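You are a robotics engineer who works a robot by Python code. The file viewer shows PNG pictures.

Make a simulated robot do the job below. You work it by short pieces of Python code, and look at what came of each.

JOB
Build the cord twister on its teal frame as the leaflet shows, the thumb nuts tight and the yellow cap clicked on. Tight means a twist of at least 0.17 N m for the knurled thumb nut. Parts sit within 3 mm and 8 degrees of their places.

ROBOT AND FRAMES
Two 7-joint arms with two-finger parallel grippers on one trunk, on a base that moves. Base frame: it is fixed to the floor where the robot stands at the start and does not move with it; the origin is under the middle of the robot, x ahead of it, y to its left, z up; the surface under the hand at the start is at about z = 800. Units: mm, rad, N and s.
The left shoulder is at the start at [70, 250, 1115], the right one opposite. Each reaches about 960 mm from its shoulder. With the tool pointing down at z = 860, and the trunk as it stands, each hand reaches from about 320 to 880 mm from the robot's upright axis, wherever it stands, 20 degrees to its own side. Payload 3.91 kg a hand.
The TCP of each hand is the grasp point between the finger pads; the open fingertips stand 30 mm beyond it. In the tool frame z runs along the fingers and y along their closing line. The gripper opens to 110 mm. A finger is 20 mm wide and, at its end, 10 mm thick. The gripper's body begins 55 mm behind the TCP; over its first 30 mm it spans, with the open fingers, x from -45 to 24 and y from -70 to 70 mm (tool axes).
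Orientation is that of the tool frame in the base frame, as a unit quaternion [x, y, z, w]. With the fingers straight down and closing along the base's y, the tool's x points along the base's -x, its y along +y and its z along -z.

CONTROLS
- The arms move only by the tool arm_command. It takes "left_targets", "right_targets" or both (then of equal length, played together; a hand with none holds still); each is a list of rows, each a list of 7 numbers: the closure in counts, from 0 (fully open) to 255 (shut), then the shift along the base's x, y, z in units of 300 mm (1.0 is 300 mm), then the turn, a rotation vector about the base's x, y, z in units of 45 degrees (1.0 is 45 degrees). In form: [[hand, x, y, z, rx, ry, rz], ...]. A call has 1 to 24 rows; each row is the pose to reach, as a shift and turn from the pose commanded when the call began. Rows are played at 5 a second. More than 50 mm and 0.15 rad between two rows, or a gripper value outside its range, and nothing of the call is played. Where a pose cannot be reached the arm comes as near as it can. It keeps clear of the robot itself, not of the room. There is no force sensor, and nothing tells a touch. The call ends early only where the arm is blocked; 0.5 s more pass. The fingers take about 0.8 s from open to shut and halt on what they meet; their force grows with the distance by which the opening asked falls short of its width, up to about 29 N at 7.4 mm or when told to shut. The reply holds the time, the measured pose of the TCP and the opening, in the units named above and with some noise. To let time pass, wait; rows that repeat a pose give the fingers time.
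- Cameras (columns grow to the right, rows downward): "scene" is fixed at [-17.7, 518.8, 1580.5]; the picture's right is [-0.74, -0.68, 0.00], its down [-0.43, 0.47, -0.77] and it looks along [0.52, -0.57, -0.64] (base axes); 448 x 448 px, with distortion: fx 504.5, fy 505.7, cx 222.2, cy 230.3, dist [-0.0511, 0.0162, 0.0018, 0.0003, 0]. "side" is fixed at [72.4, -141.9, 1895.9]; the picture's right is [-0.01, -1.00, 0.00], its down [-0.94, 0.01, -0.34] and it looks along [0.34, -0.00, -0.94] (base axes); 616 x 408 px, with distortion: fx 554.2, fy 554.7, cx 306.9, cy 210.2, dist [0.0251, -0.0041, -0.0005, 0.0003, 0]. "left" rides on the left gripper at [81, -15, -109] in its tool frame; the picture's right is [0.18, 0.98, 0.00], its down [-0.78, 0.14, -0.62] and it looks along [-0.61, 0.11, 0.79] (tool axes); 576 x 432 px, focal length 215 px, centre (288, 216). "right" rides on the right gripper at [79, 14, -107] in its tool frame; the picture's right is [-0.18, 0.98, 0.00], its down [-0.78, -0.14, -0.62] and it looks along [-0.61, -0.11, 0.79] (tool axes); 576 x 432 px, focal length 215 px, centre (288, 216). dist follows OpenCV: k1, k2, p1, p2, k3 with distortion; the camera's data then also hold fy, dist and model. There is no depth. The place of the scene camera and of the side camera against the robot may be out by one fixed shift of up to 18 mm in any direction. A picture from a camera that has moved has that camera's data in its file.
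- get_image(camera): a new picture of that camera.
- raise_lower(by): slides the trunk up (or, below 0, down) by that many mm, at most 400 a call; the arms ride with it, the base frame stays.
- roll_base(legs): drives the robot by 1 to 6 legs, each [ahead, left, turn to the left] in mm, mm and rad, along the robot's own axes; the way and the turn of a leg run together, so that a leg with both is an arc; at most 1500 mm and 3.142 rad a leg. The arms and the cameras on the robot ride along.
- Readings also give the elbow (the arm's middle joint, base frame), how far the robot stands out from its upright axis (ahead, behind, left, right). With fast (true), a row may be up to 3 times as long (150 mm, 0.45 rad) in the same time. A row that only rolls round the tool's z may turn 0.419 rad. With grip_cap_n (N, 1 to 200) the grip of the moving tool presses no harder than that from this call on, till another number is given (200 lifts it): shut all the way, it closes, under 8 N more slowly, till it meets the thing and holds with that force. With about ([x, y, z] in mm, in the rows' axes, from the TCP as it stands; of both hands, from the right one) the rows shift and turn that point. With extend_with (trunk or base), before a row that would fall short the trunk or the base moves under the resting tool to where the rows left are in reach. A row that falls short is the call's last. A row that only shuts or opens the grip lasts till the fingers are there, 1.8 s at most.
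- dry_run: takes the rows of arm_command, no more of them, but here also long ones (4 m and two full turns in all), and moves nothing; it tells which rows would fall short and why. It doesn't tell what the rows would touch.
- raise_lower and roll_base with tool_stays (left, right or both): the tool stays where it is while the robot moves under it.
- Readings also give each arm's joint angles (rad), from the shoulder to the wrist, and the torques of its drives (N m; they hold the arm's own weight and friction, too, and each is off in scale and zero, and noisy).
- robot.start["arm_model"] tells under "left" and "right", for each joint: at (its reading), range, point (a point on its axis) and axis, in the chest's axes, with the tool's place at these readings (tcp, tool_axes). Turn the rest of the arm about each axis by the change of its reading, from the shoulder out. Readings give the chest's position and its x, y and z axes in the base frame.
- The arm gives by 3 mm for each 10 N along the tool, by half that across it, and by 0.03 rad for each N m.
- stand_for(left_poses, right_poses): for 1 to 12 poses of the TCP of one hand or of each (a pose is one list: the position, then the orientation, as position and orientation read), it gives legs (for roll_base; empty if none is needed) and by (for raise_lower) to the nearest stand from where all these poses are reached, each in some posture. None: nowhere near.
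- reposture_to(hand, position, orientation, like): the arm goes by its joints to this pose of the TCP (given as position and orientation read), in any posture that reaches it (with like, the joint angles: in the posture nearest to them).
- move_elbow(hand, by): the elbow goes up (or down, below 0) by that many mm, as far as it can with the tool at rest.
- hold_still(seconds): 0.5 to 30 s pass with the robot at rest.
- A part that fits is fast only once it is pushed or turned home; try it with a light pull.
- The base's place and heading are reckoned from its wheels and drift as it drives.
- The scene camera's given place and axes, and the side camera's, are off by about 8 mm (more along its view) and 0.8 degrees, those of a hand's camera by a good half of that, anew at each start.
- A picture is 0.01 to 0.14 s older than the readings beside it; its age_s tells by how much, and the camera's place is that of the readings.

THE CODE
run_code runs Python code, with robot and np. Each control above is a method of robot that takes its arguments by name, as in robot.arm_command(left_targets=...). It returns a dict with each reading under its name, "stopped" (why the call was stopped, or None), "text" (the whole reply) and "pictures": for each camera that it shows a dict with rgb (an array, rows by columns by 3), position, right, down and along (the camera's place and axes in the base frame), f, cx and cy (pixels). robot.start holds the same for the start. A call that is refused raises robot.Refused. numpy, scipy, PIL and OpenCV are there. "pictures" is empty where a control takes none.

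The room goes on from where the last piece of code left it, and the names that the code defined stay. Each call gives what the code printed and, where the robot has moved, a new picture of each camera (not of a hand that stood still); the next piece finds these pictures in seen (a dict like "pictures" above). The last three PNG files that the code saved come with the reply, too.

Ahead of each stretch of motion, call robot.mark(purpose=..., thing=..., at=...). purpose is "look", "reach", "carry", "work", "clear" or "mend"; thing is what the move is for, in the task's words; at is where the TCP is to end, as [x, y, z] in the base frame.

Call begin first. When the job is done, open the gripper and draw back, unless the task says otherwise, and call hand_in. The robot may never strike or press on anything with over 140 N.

Request:
begin()

```text
The code runs in /workdir/runs/start0.
time: 0.0
left_position: [569.9, 13.1, 1097.3]
left_orientation: [0.0, 1.0, 0.0, -0.001]
left_opening: 109.8
left_joint angles: [1.735, 0.304, -1.335, 1.56, -1.414, 1.852, -1.843]
left_joint torques: [27.45, -0.29, 9.12, -1.37, 0.08, -0.09, -0.07]
left_elbow: [450.4, 352.2, 1181.2]
right_position: [442.3, -502.2, 1125.5]
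right_orientation: [0.0, 1.0, 0.0, 0.001]
right_opening: 110.2
right_joint angles: [0.014, 1.993, 0.208, 1.871, 2.039, -1.639, 0.36]
right_joint torques: [11.81, 17.54, 5.45, -7.77, 0.13, -0.15, 0.33]
right_elbow: [86.4, -611.0, 1284.6]
trunk travel left (down, up): [-550.0, 390.0]
robot x, y, heading: [-0.5, -0.4, 0.001]
stands out: [618.0, 290.0, 424.0, 697.0]
chest position: [4.4, -2.0, 1115.2]
chest axes: [[1.0, 0.0, -0.0034], [0.0, 1.0, 0.0016], [0.0034, -0.0016, 1.0]]
at 0 s; pictures: scene, right, left, side
```

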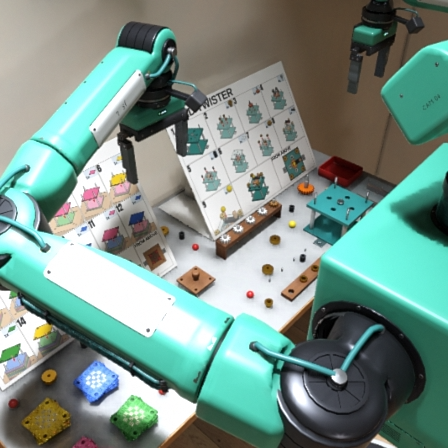

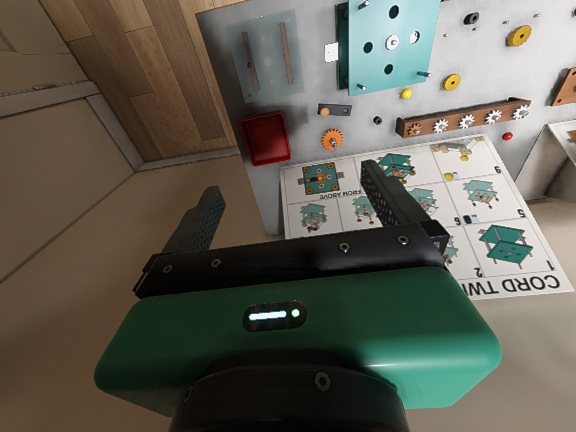

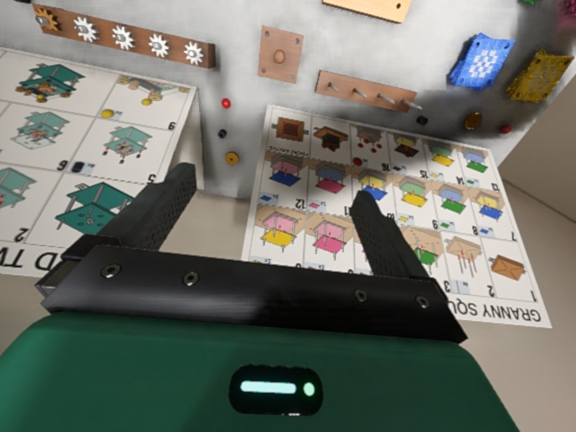

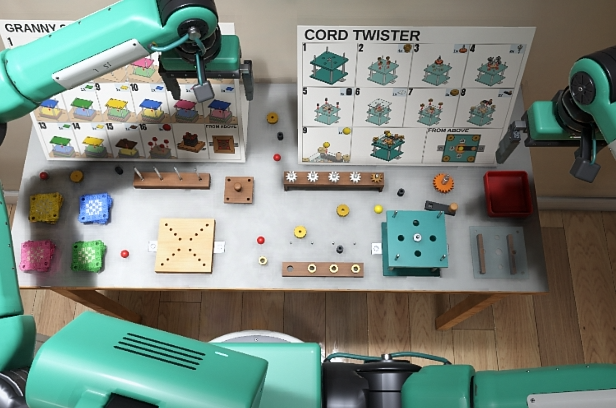

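```python
import cv2, os, json
from PIL import Image
print(robot.start.keys())
P=robot.start['pictures']
for k,v in P.items():
    print(k,{a:(b if a!='rgb' else b.shape) for a,b in v.items()})
print(robot.start['arm_model'])
def crop(img,x0,y0,x1,y1,s,name):
    c=img[y0:y1,x0:x1]
    c=cv2.resize(c,None,fx=s,fy=s,interpolation=cv2.INTER_CUBIC)
    Image.fromarray(c).save(name)
crop(P['side']['rgb'],290,15,540,175,5,'a.png')
crop(P['side']['rgb'],240,160,550,295,4,'b.png')
crop(P['right']['rgb'],220,0,576,310,3,'c.png')
```

```text
dict_keys(['stopped', 'text', 'time', 'left_position', 'left_orientation', 'left_opening', 'left_joint angles', 'left_joint torques', 'left_elbow', 'right_position', 'right_orientation', 'right_opening', 'right_joint angles', 'right_joint torques', 'right_elbow', 'trunk travel left (down, up)', 'robot x, y, heading', 'stands out', 'chest position', 'chest axes', 'pictures', 'arm_model'])
scene {'position': array([ -17.7,  518.8, 1580.5]), 'right': array([-0.7367, -0.6762,  0.    ]), 'down': array([-0.4334,  0.4722, -0.7676]), 'along': array([ 0.519 , -0.5655, -0.641 ]), 'f': 504.5, 'cx': 222.2, 'cy': 230.3, 'fy': 505.7, 'dist': array([-0.0511,  0.0162,  0.0018,  0.0003,  0.    ]), 'model': 'radial', 'age_s': 0.105, 'rgb': (448, 448, 3)}
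right {'position': array([ 362.7, -488.2, 1233.9]), 'right': array([ 1.78e-01,  9.84e-01, -1.00e-04]), 'down': array([ 0.7759, -0.1403,  0.615 ]), 'along': array([ 0.6052, -0.1096, -0.7884]), 'f': 214.8, 'cx': 288.0, 'cy': 216.0, 'age_s': 0.043, 'rgb': (432, 576, 3)}
left {'position': array([ 488.4,   -2.8, 1205.1]), 'right': array([-1.788e-01,  9.839e-01, -4.000e-04]), 'down': array([0.7763, 0.1413, 0.6143]), 'along': array([ 0.6045,  0.1095, -0.7891]), 'f': 214.8, 'cx': 288.0, 'cy': 216.0, 'age_s': 0.02, 'rgb': (432, 576, 3)}
side {'position': array([  72.4, -141.9, 1895.9]), 'right': array([-0.007, -1.   ,  0.   ]), 'down': array([-0.9412,  0.0066, -0.3378]), 'along': array([ 0.3378, -0.0024, -0.9412]), 'f': 554.2, 'cx': 306.9, 'cy': 210.2, 'fy': 554.7, 'dist': array([ 0.0251, -0.0041, -0.0005,  0.0003,  0.    ]), 'model': 'radial', 'age_s': 0.096, 'rgb': (408, 616, 3)}
{'left': {'at': [1.73468, 0.30316, -1.33518, 1.56102, -1.41302, 1.85267, -1.84289], 'range': [[-1.15192, 2.96706], [-0.40143, 2.56563], [-2.56563, 2.56563], [0.03491, 2.51327], [-2.86234, 2.86234], [-2.00713, 2.00713], [-3.00197, 3.00197]], 'point': [[66.3, 176.2, 0.3], [66.3, 251.8, 0.2], [179.2, 287.6, 19.2], [447.6, 352.7, 69.1], [496.8, 249.4, 105.6], [561.3, 16.8, 176.4], [561.7, 16.6, 121.4]], 'axis': [[0.0, -1.0, 0.0016], [-0.1665, 0.0016, 0.986], [-0.9411, -0.2987, -0.1585], [0.2306, -0.2243, -0.9468], [-0.2566, 0.9246, -0.2815], [0.9632, 0.2688, 0.005], [-0.0058, 0.0021, 1.0]], 'slides': [False, False, False, False, False, False, False], 'tcp': [562.4, 16.4, -13.6], 'tool_axes': [[-1.0, -0.0001, -0.0058], [-0.0001, 1.0, -0.0021], [0.0058, -0.0021, -1.0]]}, 'right': {'at': [0.01449, 1.99317, 0.207, 1.87152, 2.03802, -1.63956, 0.35919], 'range': [[-1.15192, 2.96706], [-0.40143, 2.56563], [-2.56563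, 2.56563], [0.03491, 2.51327], [-2.86234, 2.86234], [-2.00713, 2.00713], [-3.00197, 3.00197]], 'point': [[66.3, -172.6, 0.8], [66.3, -248.2, 1.0], [65.4, -357.6, 50.3], [82.8, -611.1, 169.6], [199.0, -586.5, 187.4], [433.9, -498.2, 205.9], [434.2, -498.4, 150.9]], 'axis': [[0.0, -1.0, 0.0016], [-0.9998, 0.0, -0.0178], [-0.0073, -0.9115, 0.4113], [-0.2215, 0.4025, 0.8882], [0.9335, 0.3509, 0.0738], [0.3515, -0.9362, 0.0048], [0.0064, -0.0027, -1.0]], 'slides': [False, False, False, False, False, False, False], 'tcp': [435.1, -498.7, 15.9], 'tool_axes': [[-1.0, -0.0001, -0.0064], [0.0, 1.0, -0.0027], [0.0064, -0.0027, -1.0]]}}
at 0 s; pictures: a.png, b.png, c.png
```

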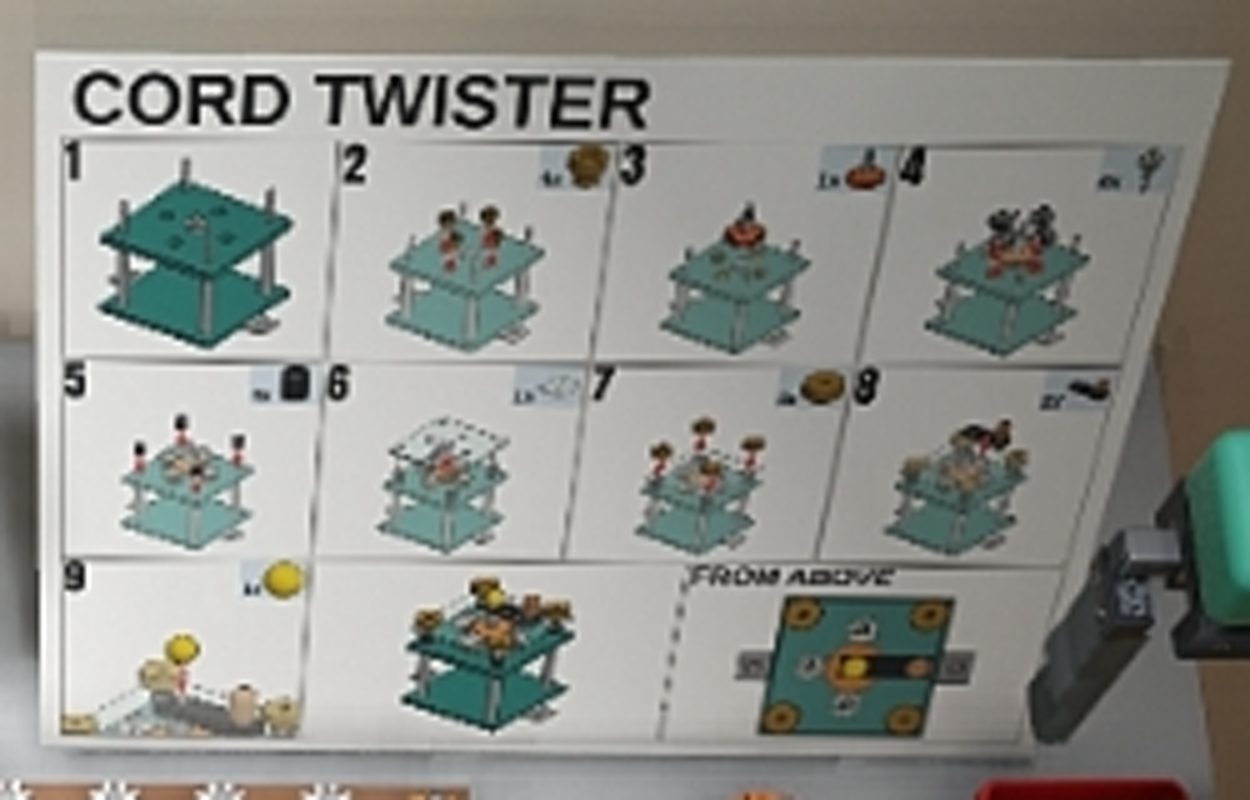

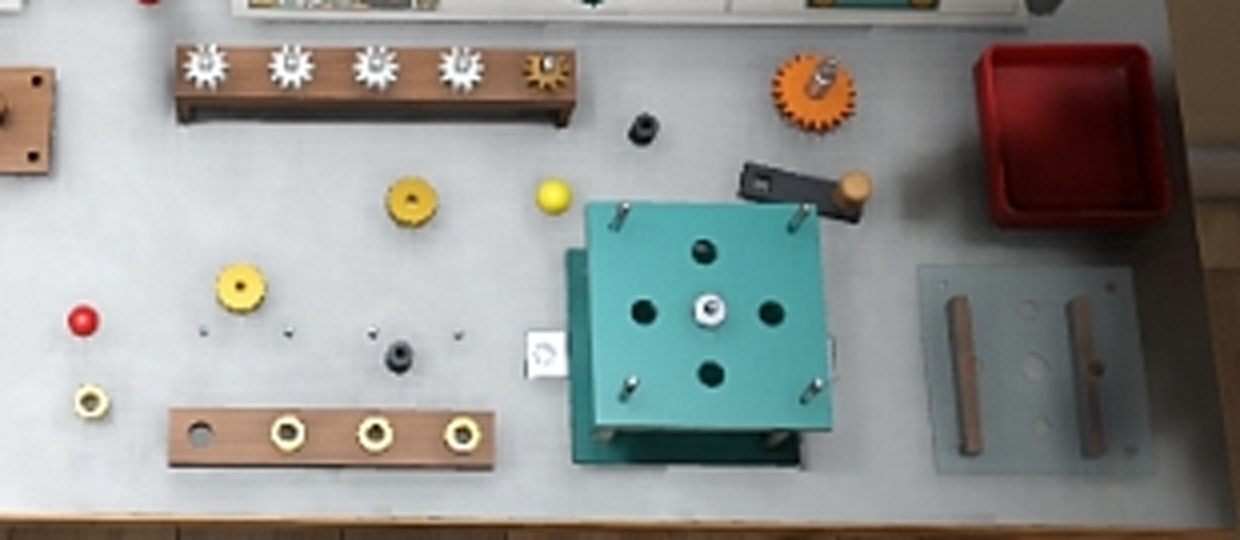

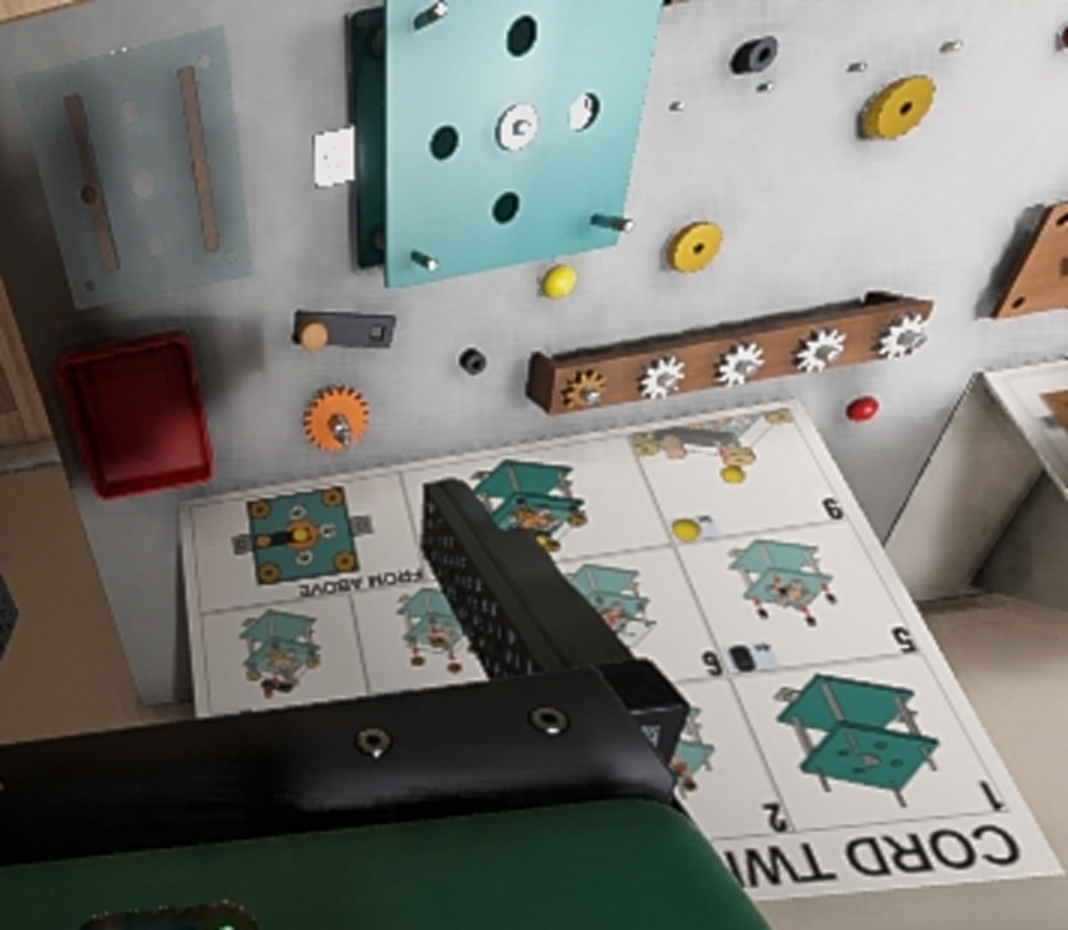

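```python
def grab(cam,n=6):
    ims=[];
    for i in range(n):
        r=robot.get_image(camera=cam)
        p=r['pictures'][cam]
        ims.append(p['rgb'].astype(np.float32))
    q=dict(p); q['rgb']=np.clip(np.mean(ims,0),0,255).astype(np.uint8); q['std']=np.std(ims,0).mean()
    return q
S0=grab('side',10); R0=grab('right',10); L0=grab('left',10); C0=grab('scene',10)
print(S0['std'],R0['std'],L0['std'],C0['std'])
def crop(img,x0,y0,x1,y1,s,name=None,interp=cv2.INTER_LANCZOS4):
    c=img[y0:y1,x0:x1]
    c=cv2.resize(c,None,fx=s,fy=s,interpolation=interp)
    if name: Image.fromarray(c).save(name)
    return c
crop(S0['rgb'],295,40,420,170,9,'a.png')
crop(S0['rgb'],405,40,530,170,9,'b.png')
crop(S0['rgb'],0,80,310,295,4,'c.png')
r=robot.get_image(camera='side');print(r['text'])
```

```text
0.704408 3.2626517 3.5203118 0.7310542
taken
at 0 s; pictures: a.png, b.png, c.png
```

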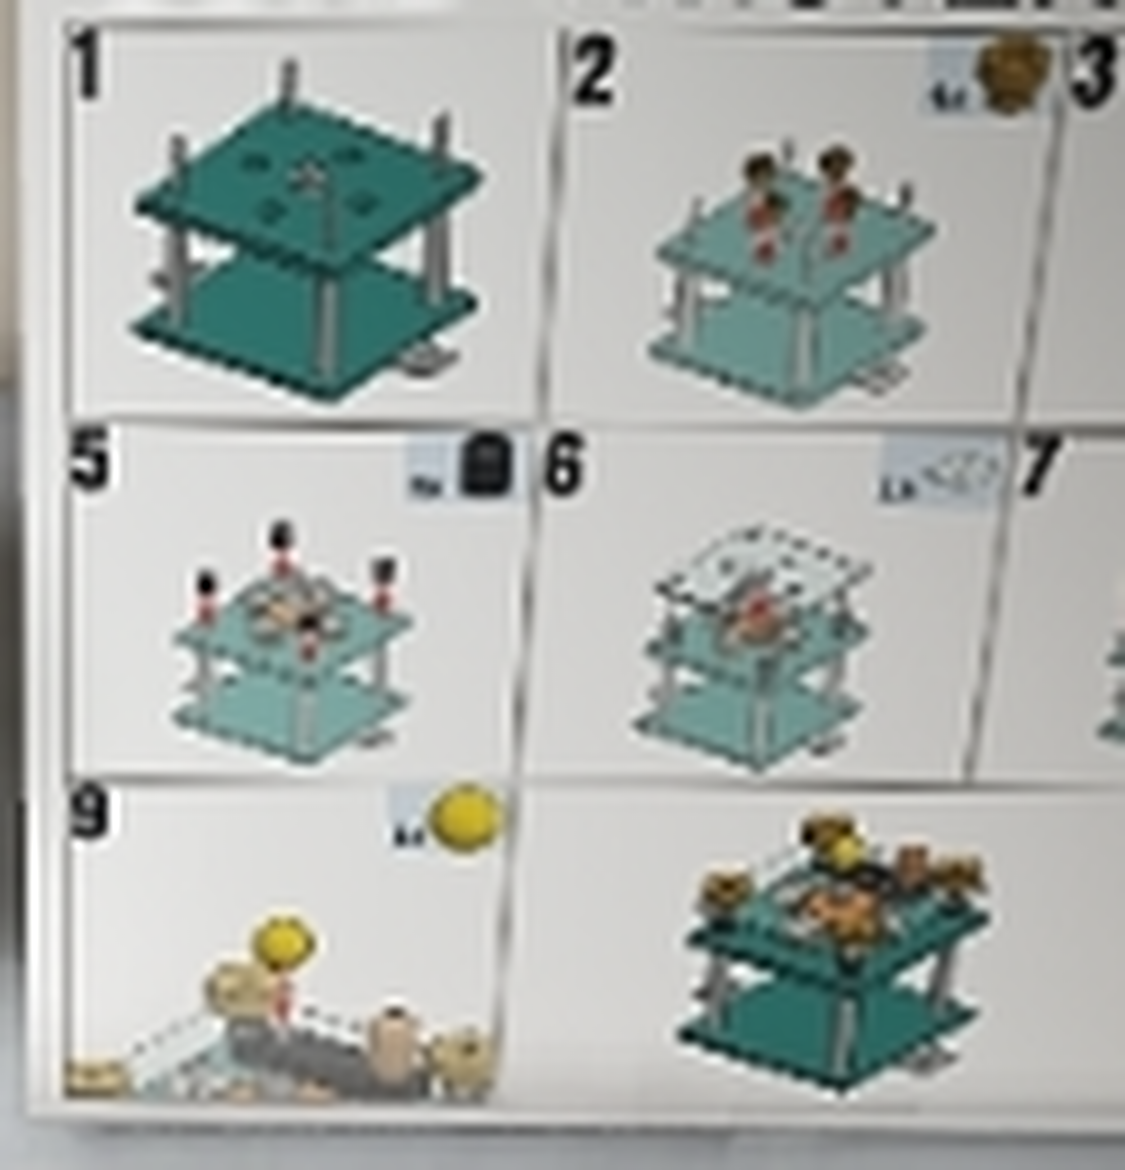

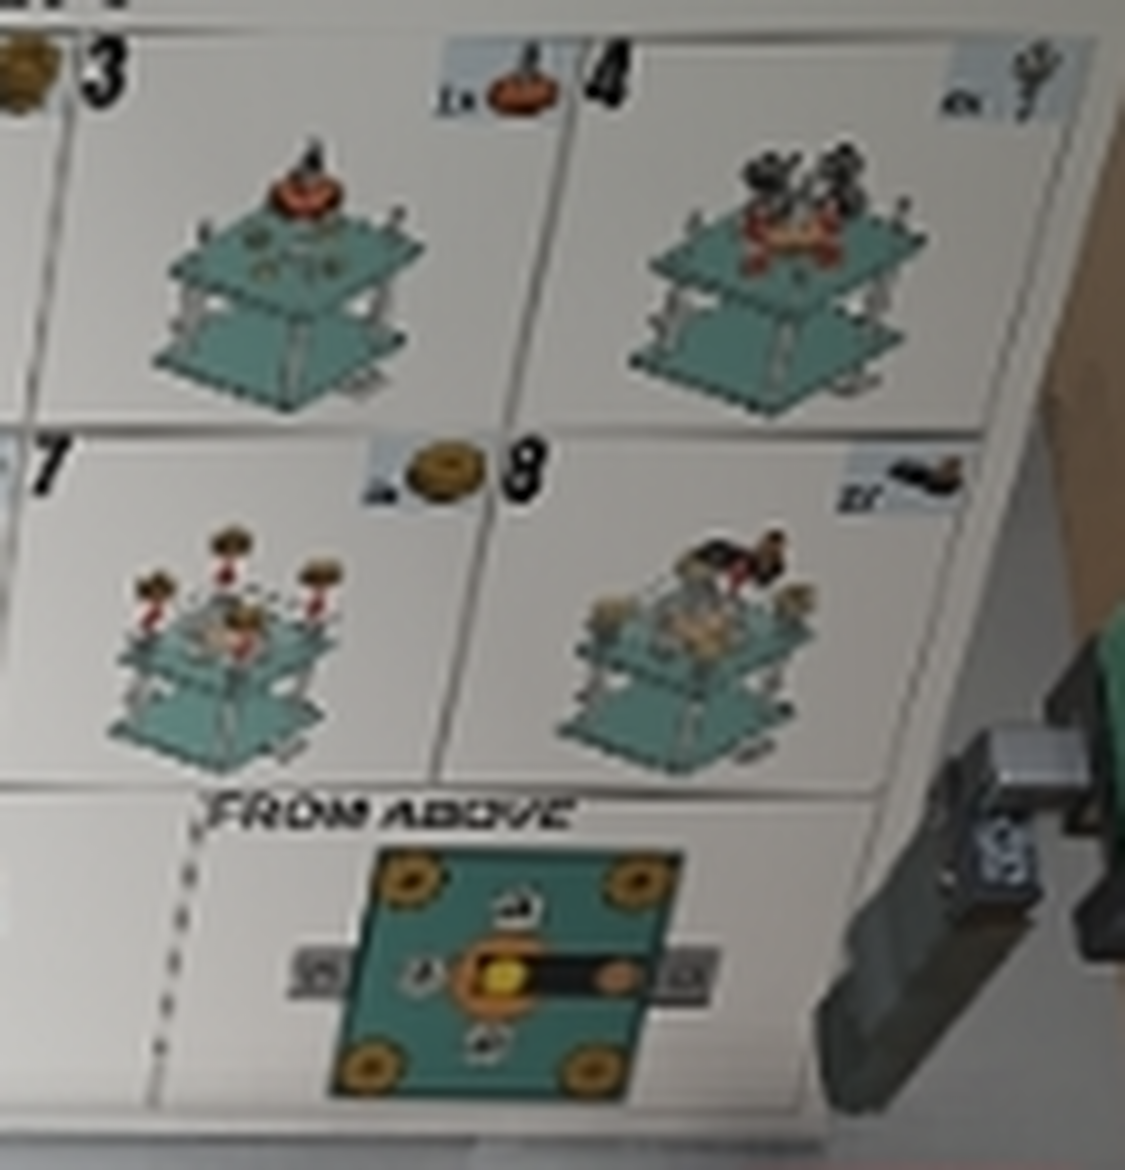

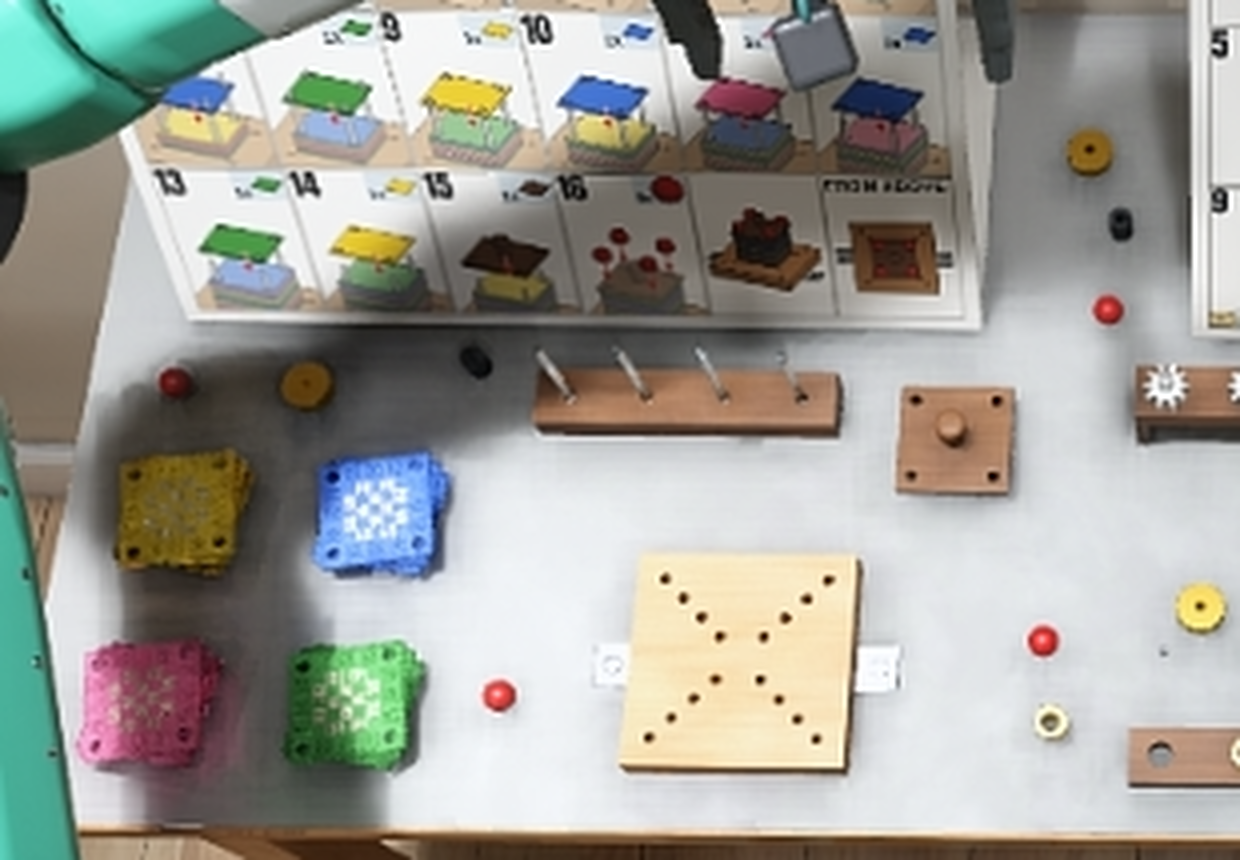

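```python
from scipy.spatial.transform import Rotation as Rot
from scipy.optimize import least_squares
np.set_printoptions(precision=2,suppress=True,linewidth=160)
def camR(c): return np.array([c['right'],c['down'],c['along']],float)
def proj(c,X):
    X=np.atleast_2d(np.array(X,float)); p=(X-c['position'])@camR(c).T
    x=p[:,0]/p[:,2]; y=p[:,1]/p[:,2]
    if 'dist' in c:
        k1,k2,p1,p2,k3=c['dist']; r2=x*x+y*y; g=1+k1*r2+k2*r2*r2+k3*r2**3
        x,y=x*g+2*p1*x*y+p2*(r2+2*x*x), y*g+p1*(r2+2*y*y)+2*p2*x*y
    return np.stack([c['f']*x+c['cx'],c.get('fy',c['f'])*y+c['cy']],1)
def ray(c,uv):
    u,v=uv
    if 'dist' in c:
        K=np.array([[c['f'],0,c['cx']],[0,c['fy'],c['cy']],[0,0,1.]])
        x,y=cv2.undistortPoints(np.array([[[u,v]]],float),K,np.array(c['dist'],float))[0,0]
    else: x,y=(u-c['cx'])/c['f'],(v-c['cy'])/c['f']
    d=np.array([x,y,1.])@camR(c); return d/np.linalg.norm(d)
def onz(c,uv,z):
    d=ray(c,uv); return c['position']+d*(z-c['position'][2])/d[2]
def tri(obs):
    A=np.zeros((3,3));b=np.zeros(3)
    for c,uv in obs:
        d=ray(c,uv);M=np.eye(3)-np.outer(d,d);A+=M;b+=M@c['position']
    X=np.linalg.solve(A,b)
    return X,[np.round(proj(c,X)[0]-uv,1) for c,uv in obs]
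crop(C0['rgb'],150,140,390,320,5,'a.png')
crop(R0['rgb'],230,0,410,180,7,'b.png')
crop(L0['rgb'],20,0,330,200,4,'c.png')
```

```text
at 0 s; pictures: a.png, b.png, c.png
```

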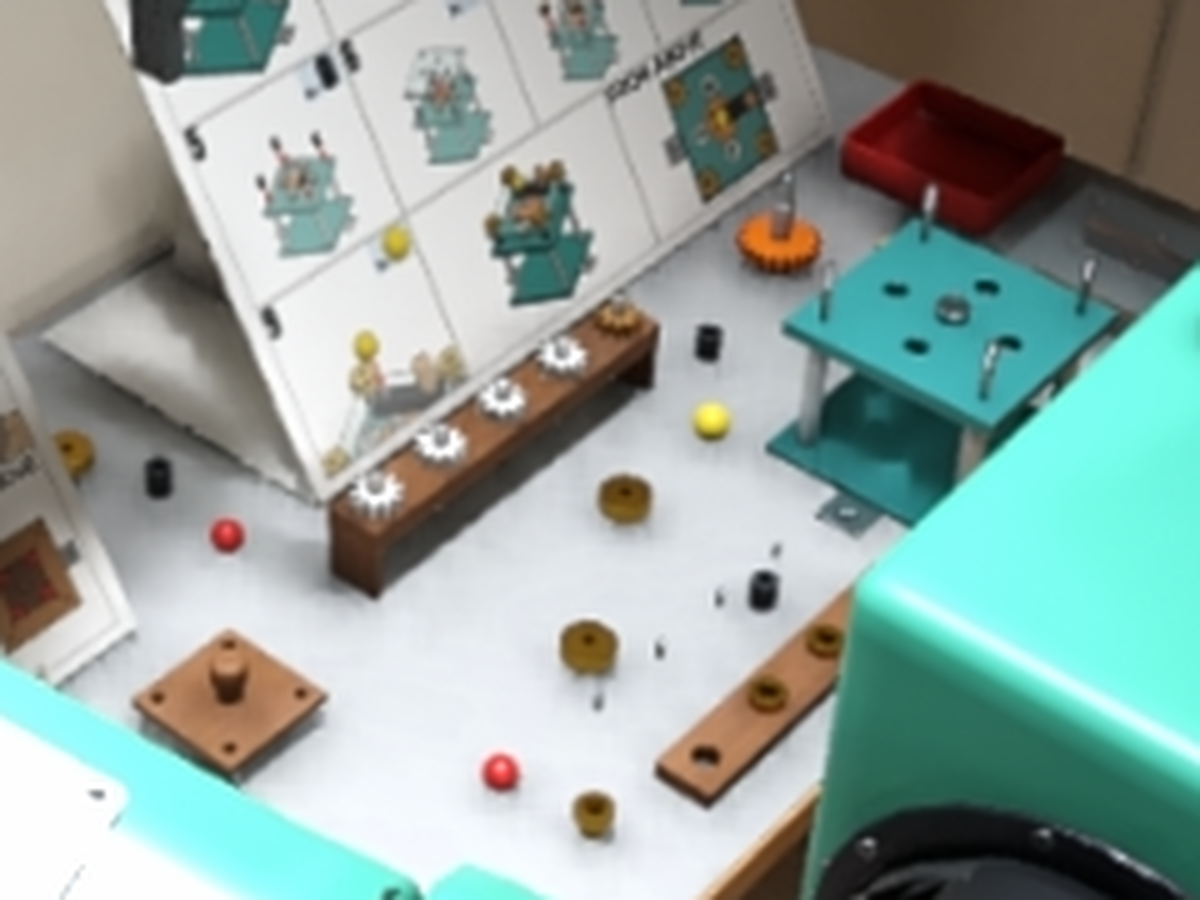

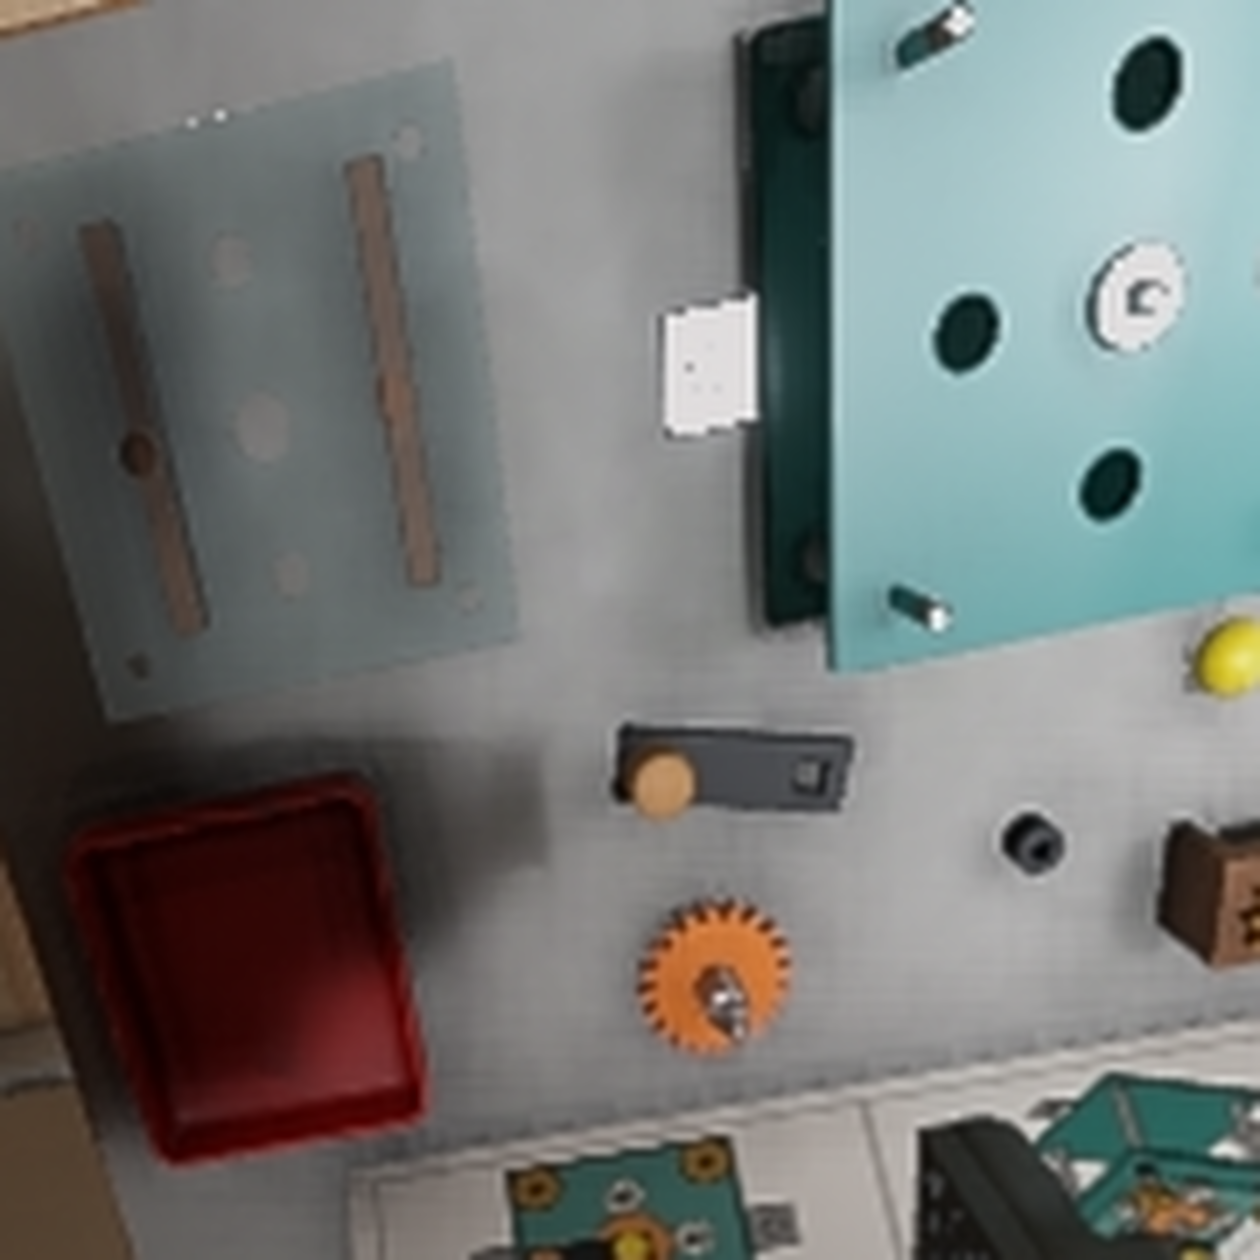

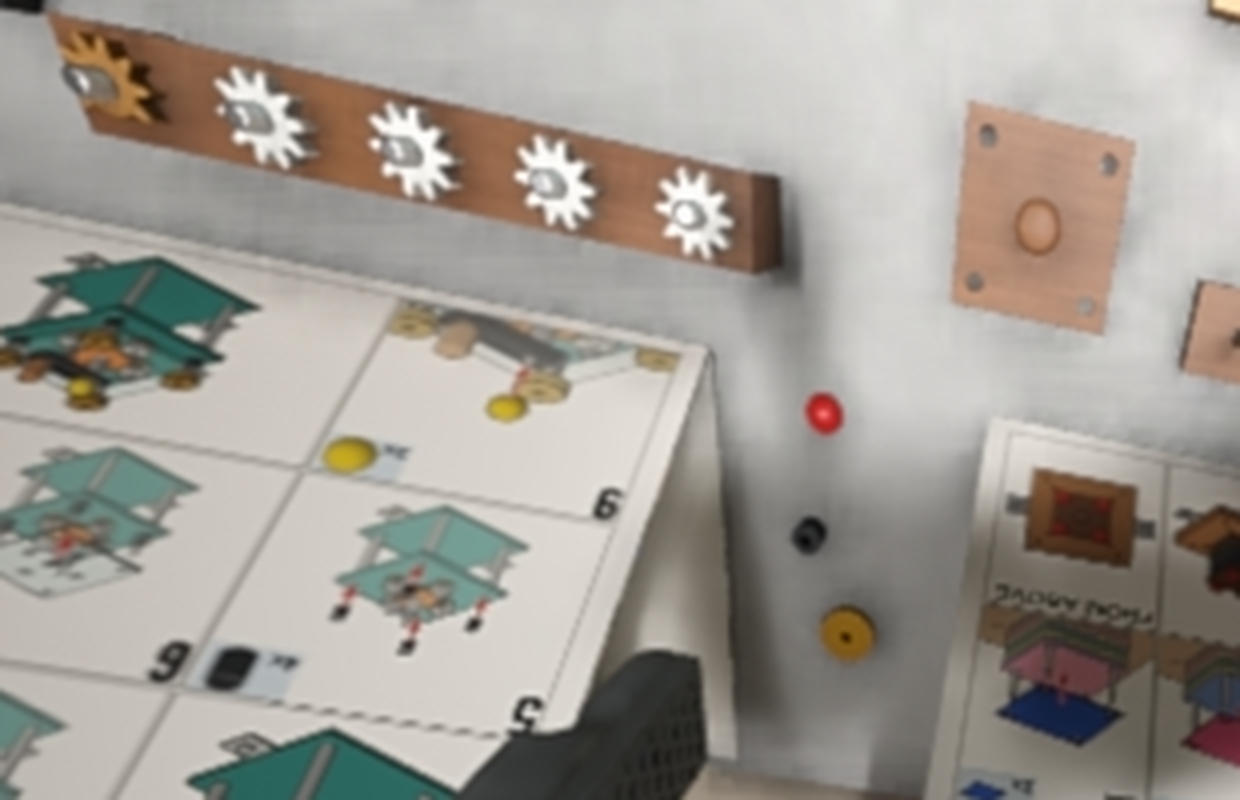

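```python
def uc(x0,y0,s): return lambda X,Y:(x0+(X+.5)/s-.5,y0+(Y+.5)/s-.5)
sb=uc(240,160,4); sc=uc(0,80,4); rc=uc(220,0,3); rb=uc(230,0,7); ca=uc(150,140,5); lc=uc(20,0,4); sa=uc(290,15,5)
OB={
'hole_far':dict(S=sb(704,252),R=rb(1111,484),C=ca(896,290)),
'hole_left':dict(S=sb(644,312),R=rc(583,112),C=ca(916,346)),
'hole_right':dict(S=sb(771,313),R=rb(967,333),C=ca(987,287)),
'hole_near':dict(S=sb(711,374),R=rb(1147,83),C=ca(1008,344)),
'plate_fl':dict(S=sb(586,202),R=rc(616,244),C=ca(784,325)),
'plate_fr':dict(S=sb(817,205),R=rb(834,671),C=ca(922,215)),
'plate_nl':dict(S=sb(595,425),C=ca(987,424)),
'stud_fl':dict(S=sb(624,206),R=rc(626,225),C=ca(829,263)),
'stud_fr':dict(S=sb(803,208),R=rb(938,615),C=ca(932,186)),
'stud_nr':dict(S=sb(817,384),R=rb(958,20),C=ca(1089,261)),
'stud_nl':dict(S=sb(632,381),C=ca(994,343)),
'cap':dict(S=sb(553,196),R=rc(559,281),C=ca(712,420)),
'nutA':dict(S=sb(413,199),R=rc(698,248),C=ca(625,491)),
'nutB':dict(S=sb(240,286),R=rc(905,107),C=ca(589,639)),
'spA':dict(S=sb(646,123),R=rb(1040,850),C=ca(709,331)),
'spB':dict(S=sb(399,352),R=rc(764,53),C=ca(764,579)),
'red1':dict(S=sb(83,321),C=ca(501,772)),
'red2':dict(S=sc(1108,310),C=ca(227,535),R=rc(862,409),L=lc(824,413)),
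'spC':dict(S=sc(1120,216),C=ca(158,464),L=lc(805,538)),
'nutC':dict(S=sc(1089,150),C=ca(67,445),L=lc(846,637)),
'bush0':dict(S=sb(91,401),C=ca(594,805)),
'bush1':dict(S=sb(288,432),C=ca(767,688)),
'bush2':dict(S=sb(375,433),C=ca(826,636)),
'bhole':dict(S=sb(201,434),C=ca(706,756)),
'pin1':dict(S=sb(205,65),C=ca(375,491),R=rc(902,337),L=lc(694,212)),
'pin2':dict(S=sb(291,66),C=ca(440,443),R=rc(820,351),L=lc(555,181)),
'pin3':dict(S=sb(376,67),C=ca(501,398),R=rc(740,364),L=lc(412,150)),
'pin4':dict(S=sb(461,68),C=ca(561,355),R=rc(662,378),L=lc(261,117)),
'sun':dict(S=sb(814,92),R=rb(716,979),C=ca(780,238)),
'suntop':dict(S=sb(829,63),R=rb(738,1030),C=ca(788,176)),
'leaf_bl':dict(S=sa(42,745),C=ca(322,502),R=rc(796,398),L=lc(708,347)),
'leaf_br':dict(S=sa(1033,752),C=ca(833,130),R=rc(181,502)),
'leaf_tl':dict(S=sa(37,52),R=rc(1062,872)),
'gleaf_br':dict(S=sc(980,328),C=ca(136,628),R=rc(984,374),L=lc(994,419)),
'lid_knob':dict(S=sc(951,424),C=ca(229,661),L=lc(1038,227)),
'crankknob':dict(S=sb(854,187),R=rb(664,786)),
'crankhole':dict(S=sb(762,183),R=rb(809,775)),
'cov_fl':dict(S=sb(918,265),R=rb(521,637)),
'cov_fr':dict(S=sb(1131,267),R=rb(108,722)),
'cov_nl':dict(S=sb(937,473),R=rb(452,59)),
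'cov_c':dict(S=sb(1035,367),R=rb(262,428)),
}
CAM0=dict(S=S0,R=R0,C=C0,L=L0)
def pert(c,v):
    q=dict(c); R=Rot.from_rotvec(v[3:]).as_matrix()
    q['position']=c['position']+v[:3]
    for k in('right','down','along'): q[k]=R@c[k]
    return q
names=list(OB); X0=np.array([tri([(CAM0[k],uv) for k,uv in OB[n].items()])[0] for n in names])
sig=dict(S=(12,.014),C=(12,.014),R=(3,.006),L=(3,.006))
def res(p):
    cams={k:pert(CAM0[k],p[6*i:6*i+6]) for i,k in enumerate('SCRL')}
    X=p[24:].reshape(-1,3); r=[]
    for i,k in enumerate('SCRL'): r+=list(p[6*i:6*i+3]/sig[k][0])+list(p[6*i+3:6*i+6]/sig[k][1])
    for n,x in zip(names,X):
        for k,uv in OB[n].items(): r+=list((proj(cams[k],x)[0]-uv)/.4)
    return np.array(r)
s=least_squares(res,np.r_[np.zeros(24),X0.ravel()],loss='soft_l1')
print(s.x[:24].reshape(4,6)*[1,1,1,57.3,57.3,57.3], np.sqrt(np.mean(s.fun**2)))
CAM={k:pert(CAM0[k],s.x[6*i:6*i+6]) for i,k in enumerate('SCRL')}
PT=dict(zip(names,s.x[24:].reshape(-1,3)))
for n in names: print(n,PT[n],[ (k,np.round(proj(CAM[k],PT[n])[0]-uv,1)) for k,uv in OB[n].items()])
```

```text
[[  7.7  -10.48 -16.8    0.02   0.19   0.72]
 [-10.93 -24.76  -4.47   0.55   0.34  -0.57]
 [ -1.47  -0.76  16.93  -0.1   -0.05  -0.26]
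 [  1.61   2.47  -2.89   0.25  -0.04   0.13]] 0.5649198493815831
hole_far [ 409.35 -355.08  884.83] [('S', array([-0.1,  0. ])), ('R', array([-0.1, -0. ])), ('C', array([-0.1, -0.1]))]
hole_left [ 379.91 -325.46  884.85] [('S', array([-0. , -0.1])), ('R', array([-0.1, -0.1])), ('C', array([-0.1, -0. ]))]
hole_right [ 379.55 -384.58  885.01] [('S', array([-0., -0.])), ('R', array([-0.1, -0.1])), ('C', array([-0.2, -0.1]))]
hole_near [ 349.87 -354.65  884.88] [('S', array([-0.1,  0.1])), ('R', array([-0.,  0.])), ('C', array([ 0.1, -0.1]))]
plate_fl [ 434.38 -300.76  883.49] [('S', array([-0.1,  0.1])), ('R', array([-0.1, -0.1])), ('C', array([-0.4, -0.3]))]
plate_fr [ 432.44 -410.36  886.55] [('S', array([0.3, 0.1])), ('R', array([ 0.1, -0.1])), ('C', array([-0.7, -0. ]))]
plate_nl [ 326.45 -300.19  884.63] [('S', array([-0.1, -0.5])), ('C', array([0.5, 0.2]))]
stud_fl [ 421.74 -313.85  915.26] [('S', array([ 0.1, -0.2])), ('R', array([0.1, 0.1])), ('C', array([0.3, 0.3]))]
stud_fr [ 421.08 -396.51  914.85] [('S', array([ 0.3, -0. ])), ('R', array([0.1, 0. ])), ('C', array([-0. ,  0.2]))]
stud_nr [ 337.7  -395.82  913.99] [('S', array([-0.1,  0. ])), ('R', array([0. , 0.1])), ('C', array([ 0.3, -0. ]))]
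stud_nl [ 338.07 -313.18  915.56] [('S', array([0. , 0.1])), ('C', array([-0.1, -0. ]))]
cap [ 461.88 -294.79  815.27] [('S', array([0.2, 0.1])), ('R', array([0.1, 0. ])), ('C', array([-0.1,  0.1]))]
nutA [ 457.79 -222.32  821.04] [('S', array([-0.2,  0.1])), ('R', array([-0. ,  0.1])), ('C', array([ 0.2, -0.1]))]
nutB [ 411.26 -135.84  821.2 ] [('S', array([0.1, 0. ])), ('R', array([0.1, 0. ])), ('C', array([-0. ,  0.1]))]
spA [ 498.82 -342.51  821.98] [('S', array([-0. ,  0.3])), ('R', array([0. , 0.2])), ('C', array([-0. , -0.1]))]
spB [ 376.35 -214.49  823.04] [('S', array([0. , 0.4])), ('R', array([0.1, 0.2])), ('C', array([ 0., -0.]))]
red1 [394.43 -57.24 815.13] [('S', array([0., 0.])), ('C', array([-0., -0.]))]
red2 [576.65 -85.54 814.51] [('S', array([ 0.1, -0.1])), ('C', array([ 0.1, -0. ])), ('R', array([0., 0.])), ('L', array([ 0.1, -0. ]))]
spC [625.3  -91.07 825.1 ] [('S', array([-0. ,  0.4])), ('C', array([ 0.2, -0.1])), ('L', array([0. , 0.3]))]
nutC [667.37 -73.31 823.3 ] [('S', array([-0.1, -0.3])), ('C', array([0.1, 0.1])), ('L', array([-0. , -0.1]))]
bush0 [351.68 -63.13 822.29] [('S', array([-0., -0.])), ('C', array([0., 0.]))]
bush1 [ 336.29 -159.67  824.72] [('S', array([-0. , -0.1])), ('C', array([0.1, 0.1]))]
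bush2 [ 335.92 -202.11  824.03] [('S', array([0., 0.])), ('C', array([-0., -0.]))]
bhole [ 336.25 -117.23  818.2 ] [('S', array([0. , 0.1])), ('C', array([-0.1, -0. ]))]
pin1 [ 516.5  -118.1   854.86] [('S', array([0.3, 0.1])), ('C', array([ 0.2, -0.1])), ('R', array([ 0.1, -0.3])), ('L', array([0.1, 0.3]))]
pin2 [ 516.27 -160.67  854.92] [('S', array([ 0.1, -0. ])), ('C', array([0.1, 0.1])), ('R', array([ 0.1, -0.1])), ('L', array([-0. ,  0.2]))]
pin3 [ 516.2  -202.98  854.55] [('S', array([-0.1, -0. ])), ('C', array([0.1, 0.2])), ('R', array([0. , 0.2])), ('L', array([-0., -0.]))]
pin4 [ 516.07 -245.68  854.68] [('S', array([-0. , -0.2])), ('C', array([-0., -0.])), ('R', array([-0.1,  0.1])), ('L', array([ 0.1, -0.2]))]
sun [ 517.38 -430.01  821.6 ] [('S', array([ 0.1, -0.1])), ('R', array([ 0.1, -0. ])), ('C', array([0. , 0.1]))]
suntop [ 517.78 -430.03  859.33] [('S', array([ 0.7, -0.2])), ('R', array([ 0.2, -0.2])), ('C', array([-0.1,  0.2]))]
leaf_bl [ 561.51 -130.53  813.65] [('S', array([-0. ,  0.3])), ('C', array([-0.3, -0.1])), ('R', array([-0. ,  0.1])), ('L', array([-0.1, -0.1]))]
leaf_br [ 560.72 -545.06  812.9 ] [('S', array([-0.3,  0.2])), ('C', array([ 0.1, -0.1])), ('R', array([-0.2,  0.2]))]
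leaf_tl [ 710.43 -131.1  1070.58] [('S', array([-0.1,  0.1])), ('R', array([-0. ,  0.1]))]
gleaf_br [566.39 -17.78 813.64] [('S', array([-0.2, -0.1])), ('C', array([-0.3, -0.3])), ('R', array([-0.2, -0.3])), ('L', array([-0. , -0.2]))]
lid_knob [500.28  -9.37 842.89] [('S', array([-0.1, -0.2])), ('C', array([-0.1,  0.1])), ('L', array([-0.1, -0.1]))]
crankknob [ 460.81 -442.24  835.01] [('S', array([-0. , -0.1])), ('R', array([-0.1, -0.1]))]
crankhole [ 470.4  -401.58  813.55] [('S', array([-0. , -0.1])), ('R', array([-0., -0.]))]
cov_fl [ 422.85 -473.11  825.86] [('S', array([-0. , -0.1])), ('R', array([-0. , -0.1]))]
cov_fr [ 422.77 -579.15  824.07] [('S', array([0., 0.])), ('R', array([0., 0.]))]
cov_nl [ 318.13 -472.85  823.99] [('S', array([-0.1, -0.1])), ('R', array([-0.1, -0.1]))]
cov_c [ 370.77 -525.73  824.85] [('S', array([0., 0.])), ('R', array([0., 0.]))]
at 0 s; pictures: none, as the robot has not moved
```

```python
r=robot.get_image(camera='right'); print(r.keys())
ps=[];
for i in range(10):
    p=robot.get_image(camera='right')['pictures']['right']; ps.append(np.r_[p['position'],p['right'],p['down'],p['along']])
ps=np.array(ps); np.set_printoptions(precision=4); print(ps.mean(0),ps.std(0)); np.set_printoptions(precision=2)
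print({k:v for k,v in p.items() if k!='rgb'})
print([m for m in dir(robot) if not m.startswith('_')])
g=lambda im:(255*(im/255.)**0.5).astype(np.uint8)
crop(g(R0['rgb']),130,140,460,310,4,'a.png')
crop(R0['rgb'],380,0,576,180,6,'b.png')
```

```text
dict_keys(['stopped', 'text', 'taken', 'pictures'])
[ 362.7    -488.2    1233.9       0.178     0.984    -0.0001    0.7759   -0.1403    0.615     0.6052   -0.1096   -0.7884] [0. 0. 0. 0. 0. 0. 0. 0. 0. 0. 0. 0.]
{'position': array([ 362.7, -488.2, 1233.9]), 'right': array([ 0.18,  0.98, -0.  ]), 'down': array([ 0.78, -0.14,  0.61]), 'along': array([ 0.61, -0.11, -0.79]), 'f': 214.8, 'cx': 288.0, 'cy': 216.0, 'age_s': 0.043}
['Refused', 'start']
at 0 s; pictures: a.png, b.png
```

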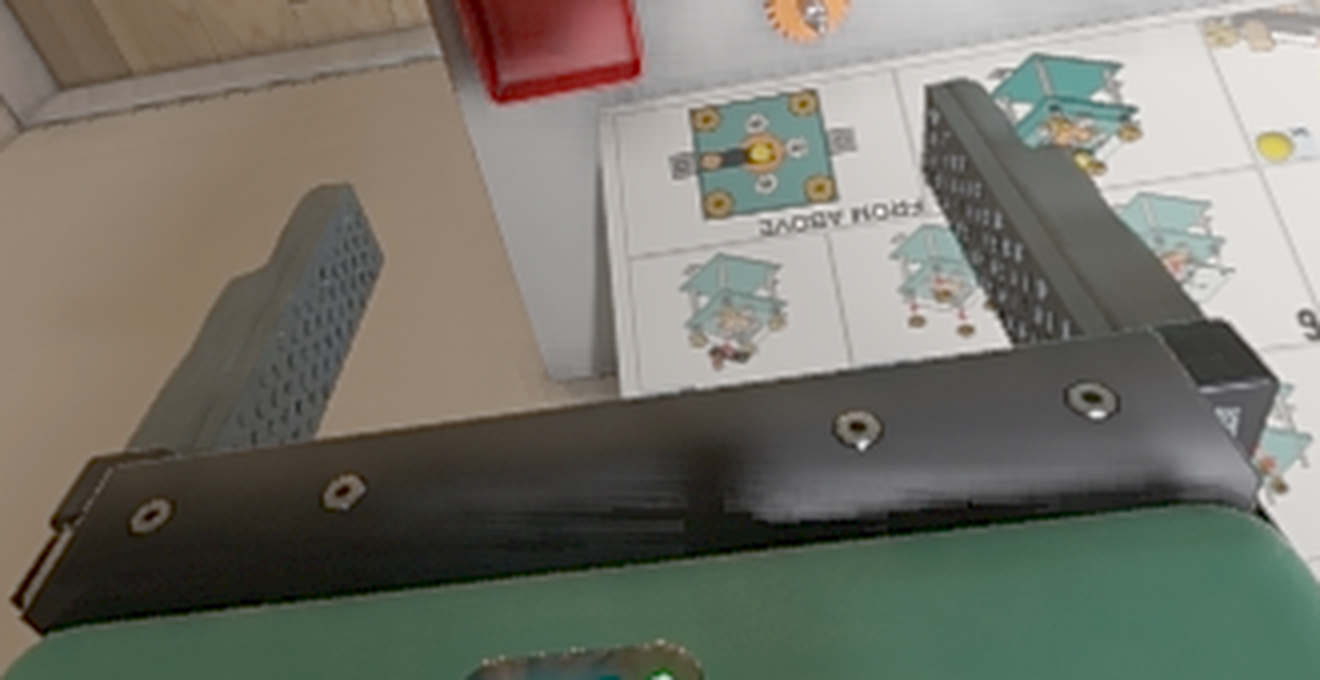

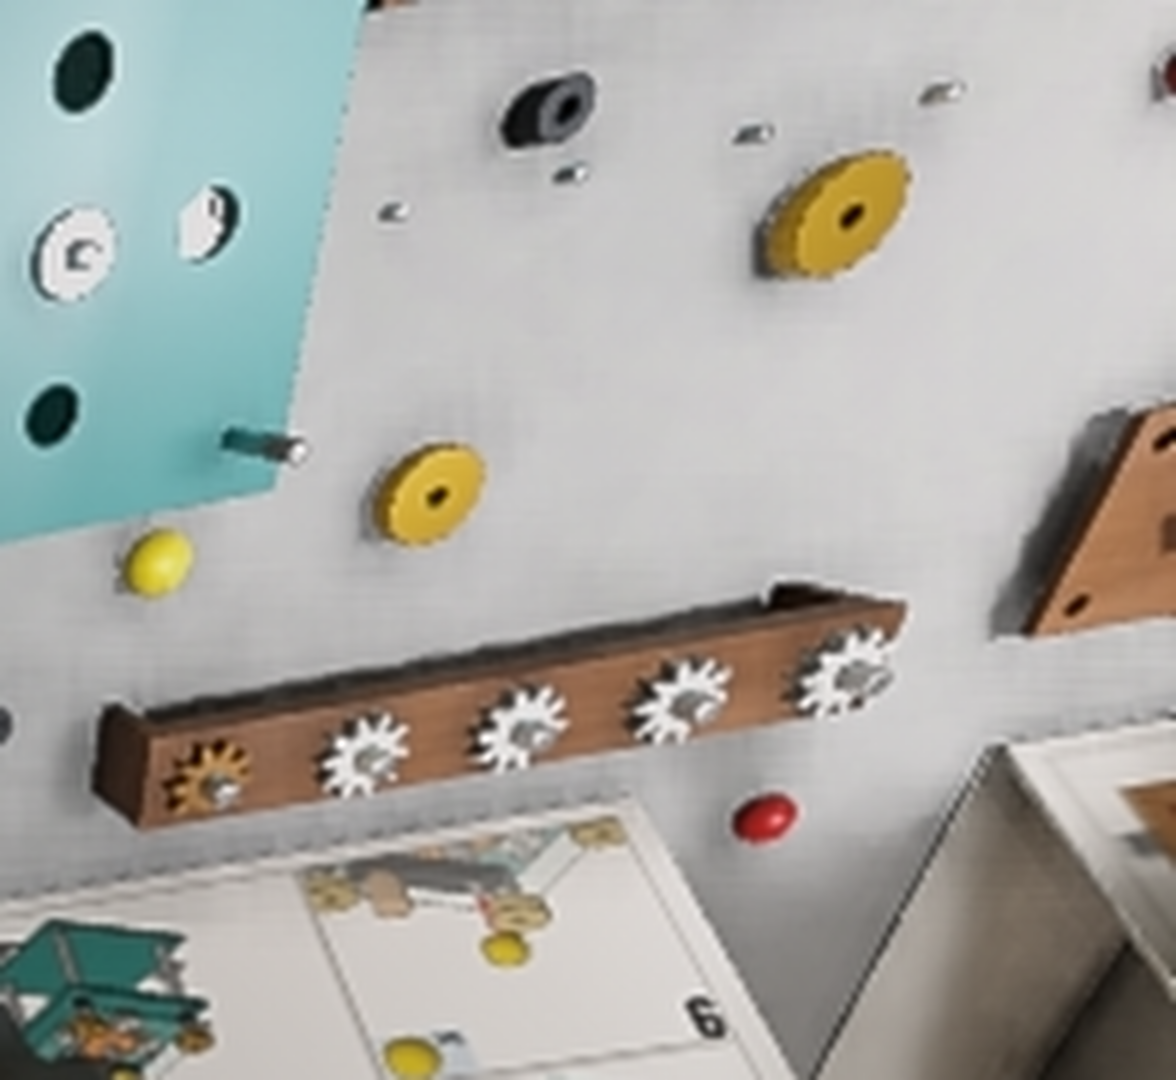

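```python
st=robot.start
def toolpose(r,h): return np.array(r[h+'_position'],float),Rot.from_quat(r[h+'_orientation'])
NOM={}
for h,c in(('right',R0),('left',L0)):
    p,R=toolpose(st,h)
    NOM[h]=dict(position=R.inv().apply(c['position']-p),right=R.inv().apply(c['right']),down=R.inv().apply(c['down']),along=R.inv().apply(c['along']),f=c['f'],cx=c['cx'],cy=c['cy'])
    print(h,{k:np.round(v,4).tolist() for k,v in NOM[h].items()})
    print(proj(NOM[h],[[10,-55,30],[-10,-55,30],[10,55,30],[-10,55,30]]))
fa=uc(130,140,4)
print([fa(*p) for p in[(350,185),(383,258),(926,87),(924,172)]])
a=crop(g(R0['rgb']),190,175,250,235,10); b=crop(g(R0['rgb']),345,150,405,210,10)
Image.fromarray(np.hstack([a,b])).save('a.png')
a=crop(g(L0['rgb']),160,150,220,210,10); b=crop(g(L0['rgb']),335,180,395,240,10)
Image.fromarray(np.hstack([a,b])).save('b.png')
```

```text
right {'position': [79.383, 14.0, -108.559], 'right': [-0.178, 0.984, 0.0005], 'down': [-0.7771, -0.1403, -0.6134], 'along': [-0.6036, -0.1096, 0.7896], 'f': 214.8, 'cx': 288.0, 'cy': 216.0}
[[212.98 187.06]
 [222.75 208.64]
 [365.2  162.11]
 [364.15 187.22]]
left {'position': [81.7154, -15.9, -107.6368], 'right': [0.1788, 0.9839, 0.0008], 'down': [-0.7751, 0.1413, -0.6159], 'along': [-0.6061, 0.1095, 0.7879], 'f': 214.8, 'cx': 288.0, 'cy': 216.0}
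[[213.52 165.5 ]
 [214.36 190.18]
 [364.73 190.22]
 [354.85 211.42]]
[(217.125, 185.875), (225.375, 204.125), (361.125, 161.375), (360.625, 182.625)]
at 0 s; pictures: a.png, b.png
```

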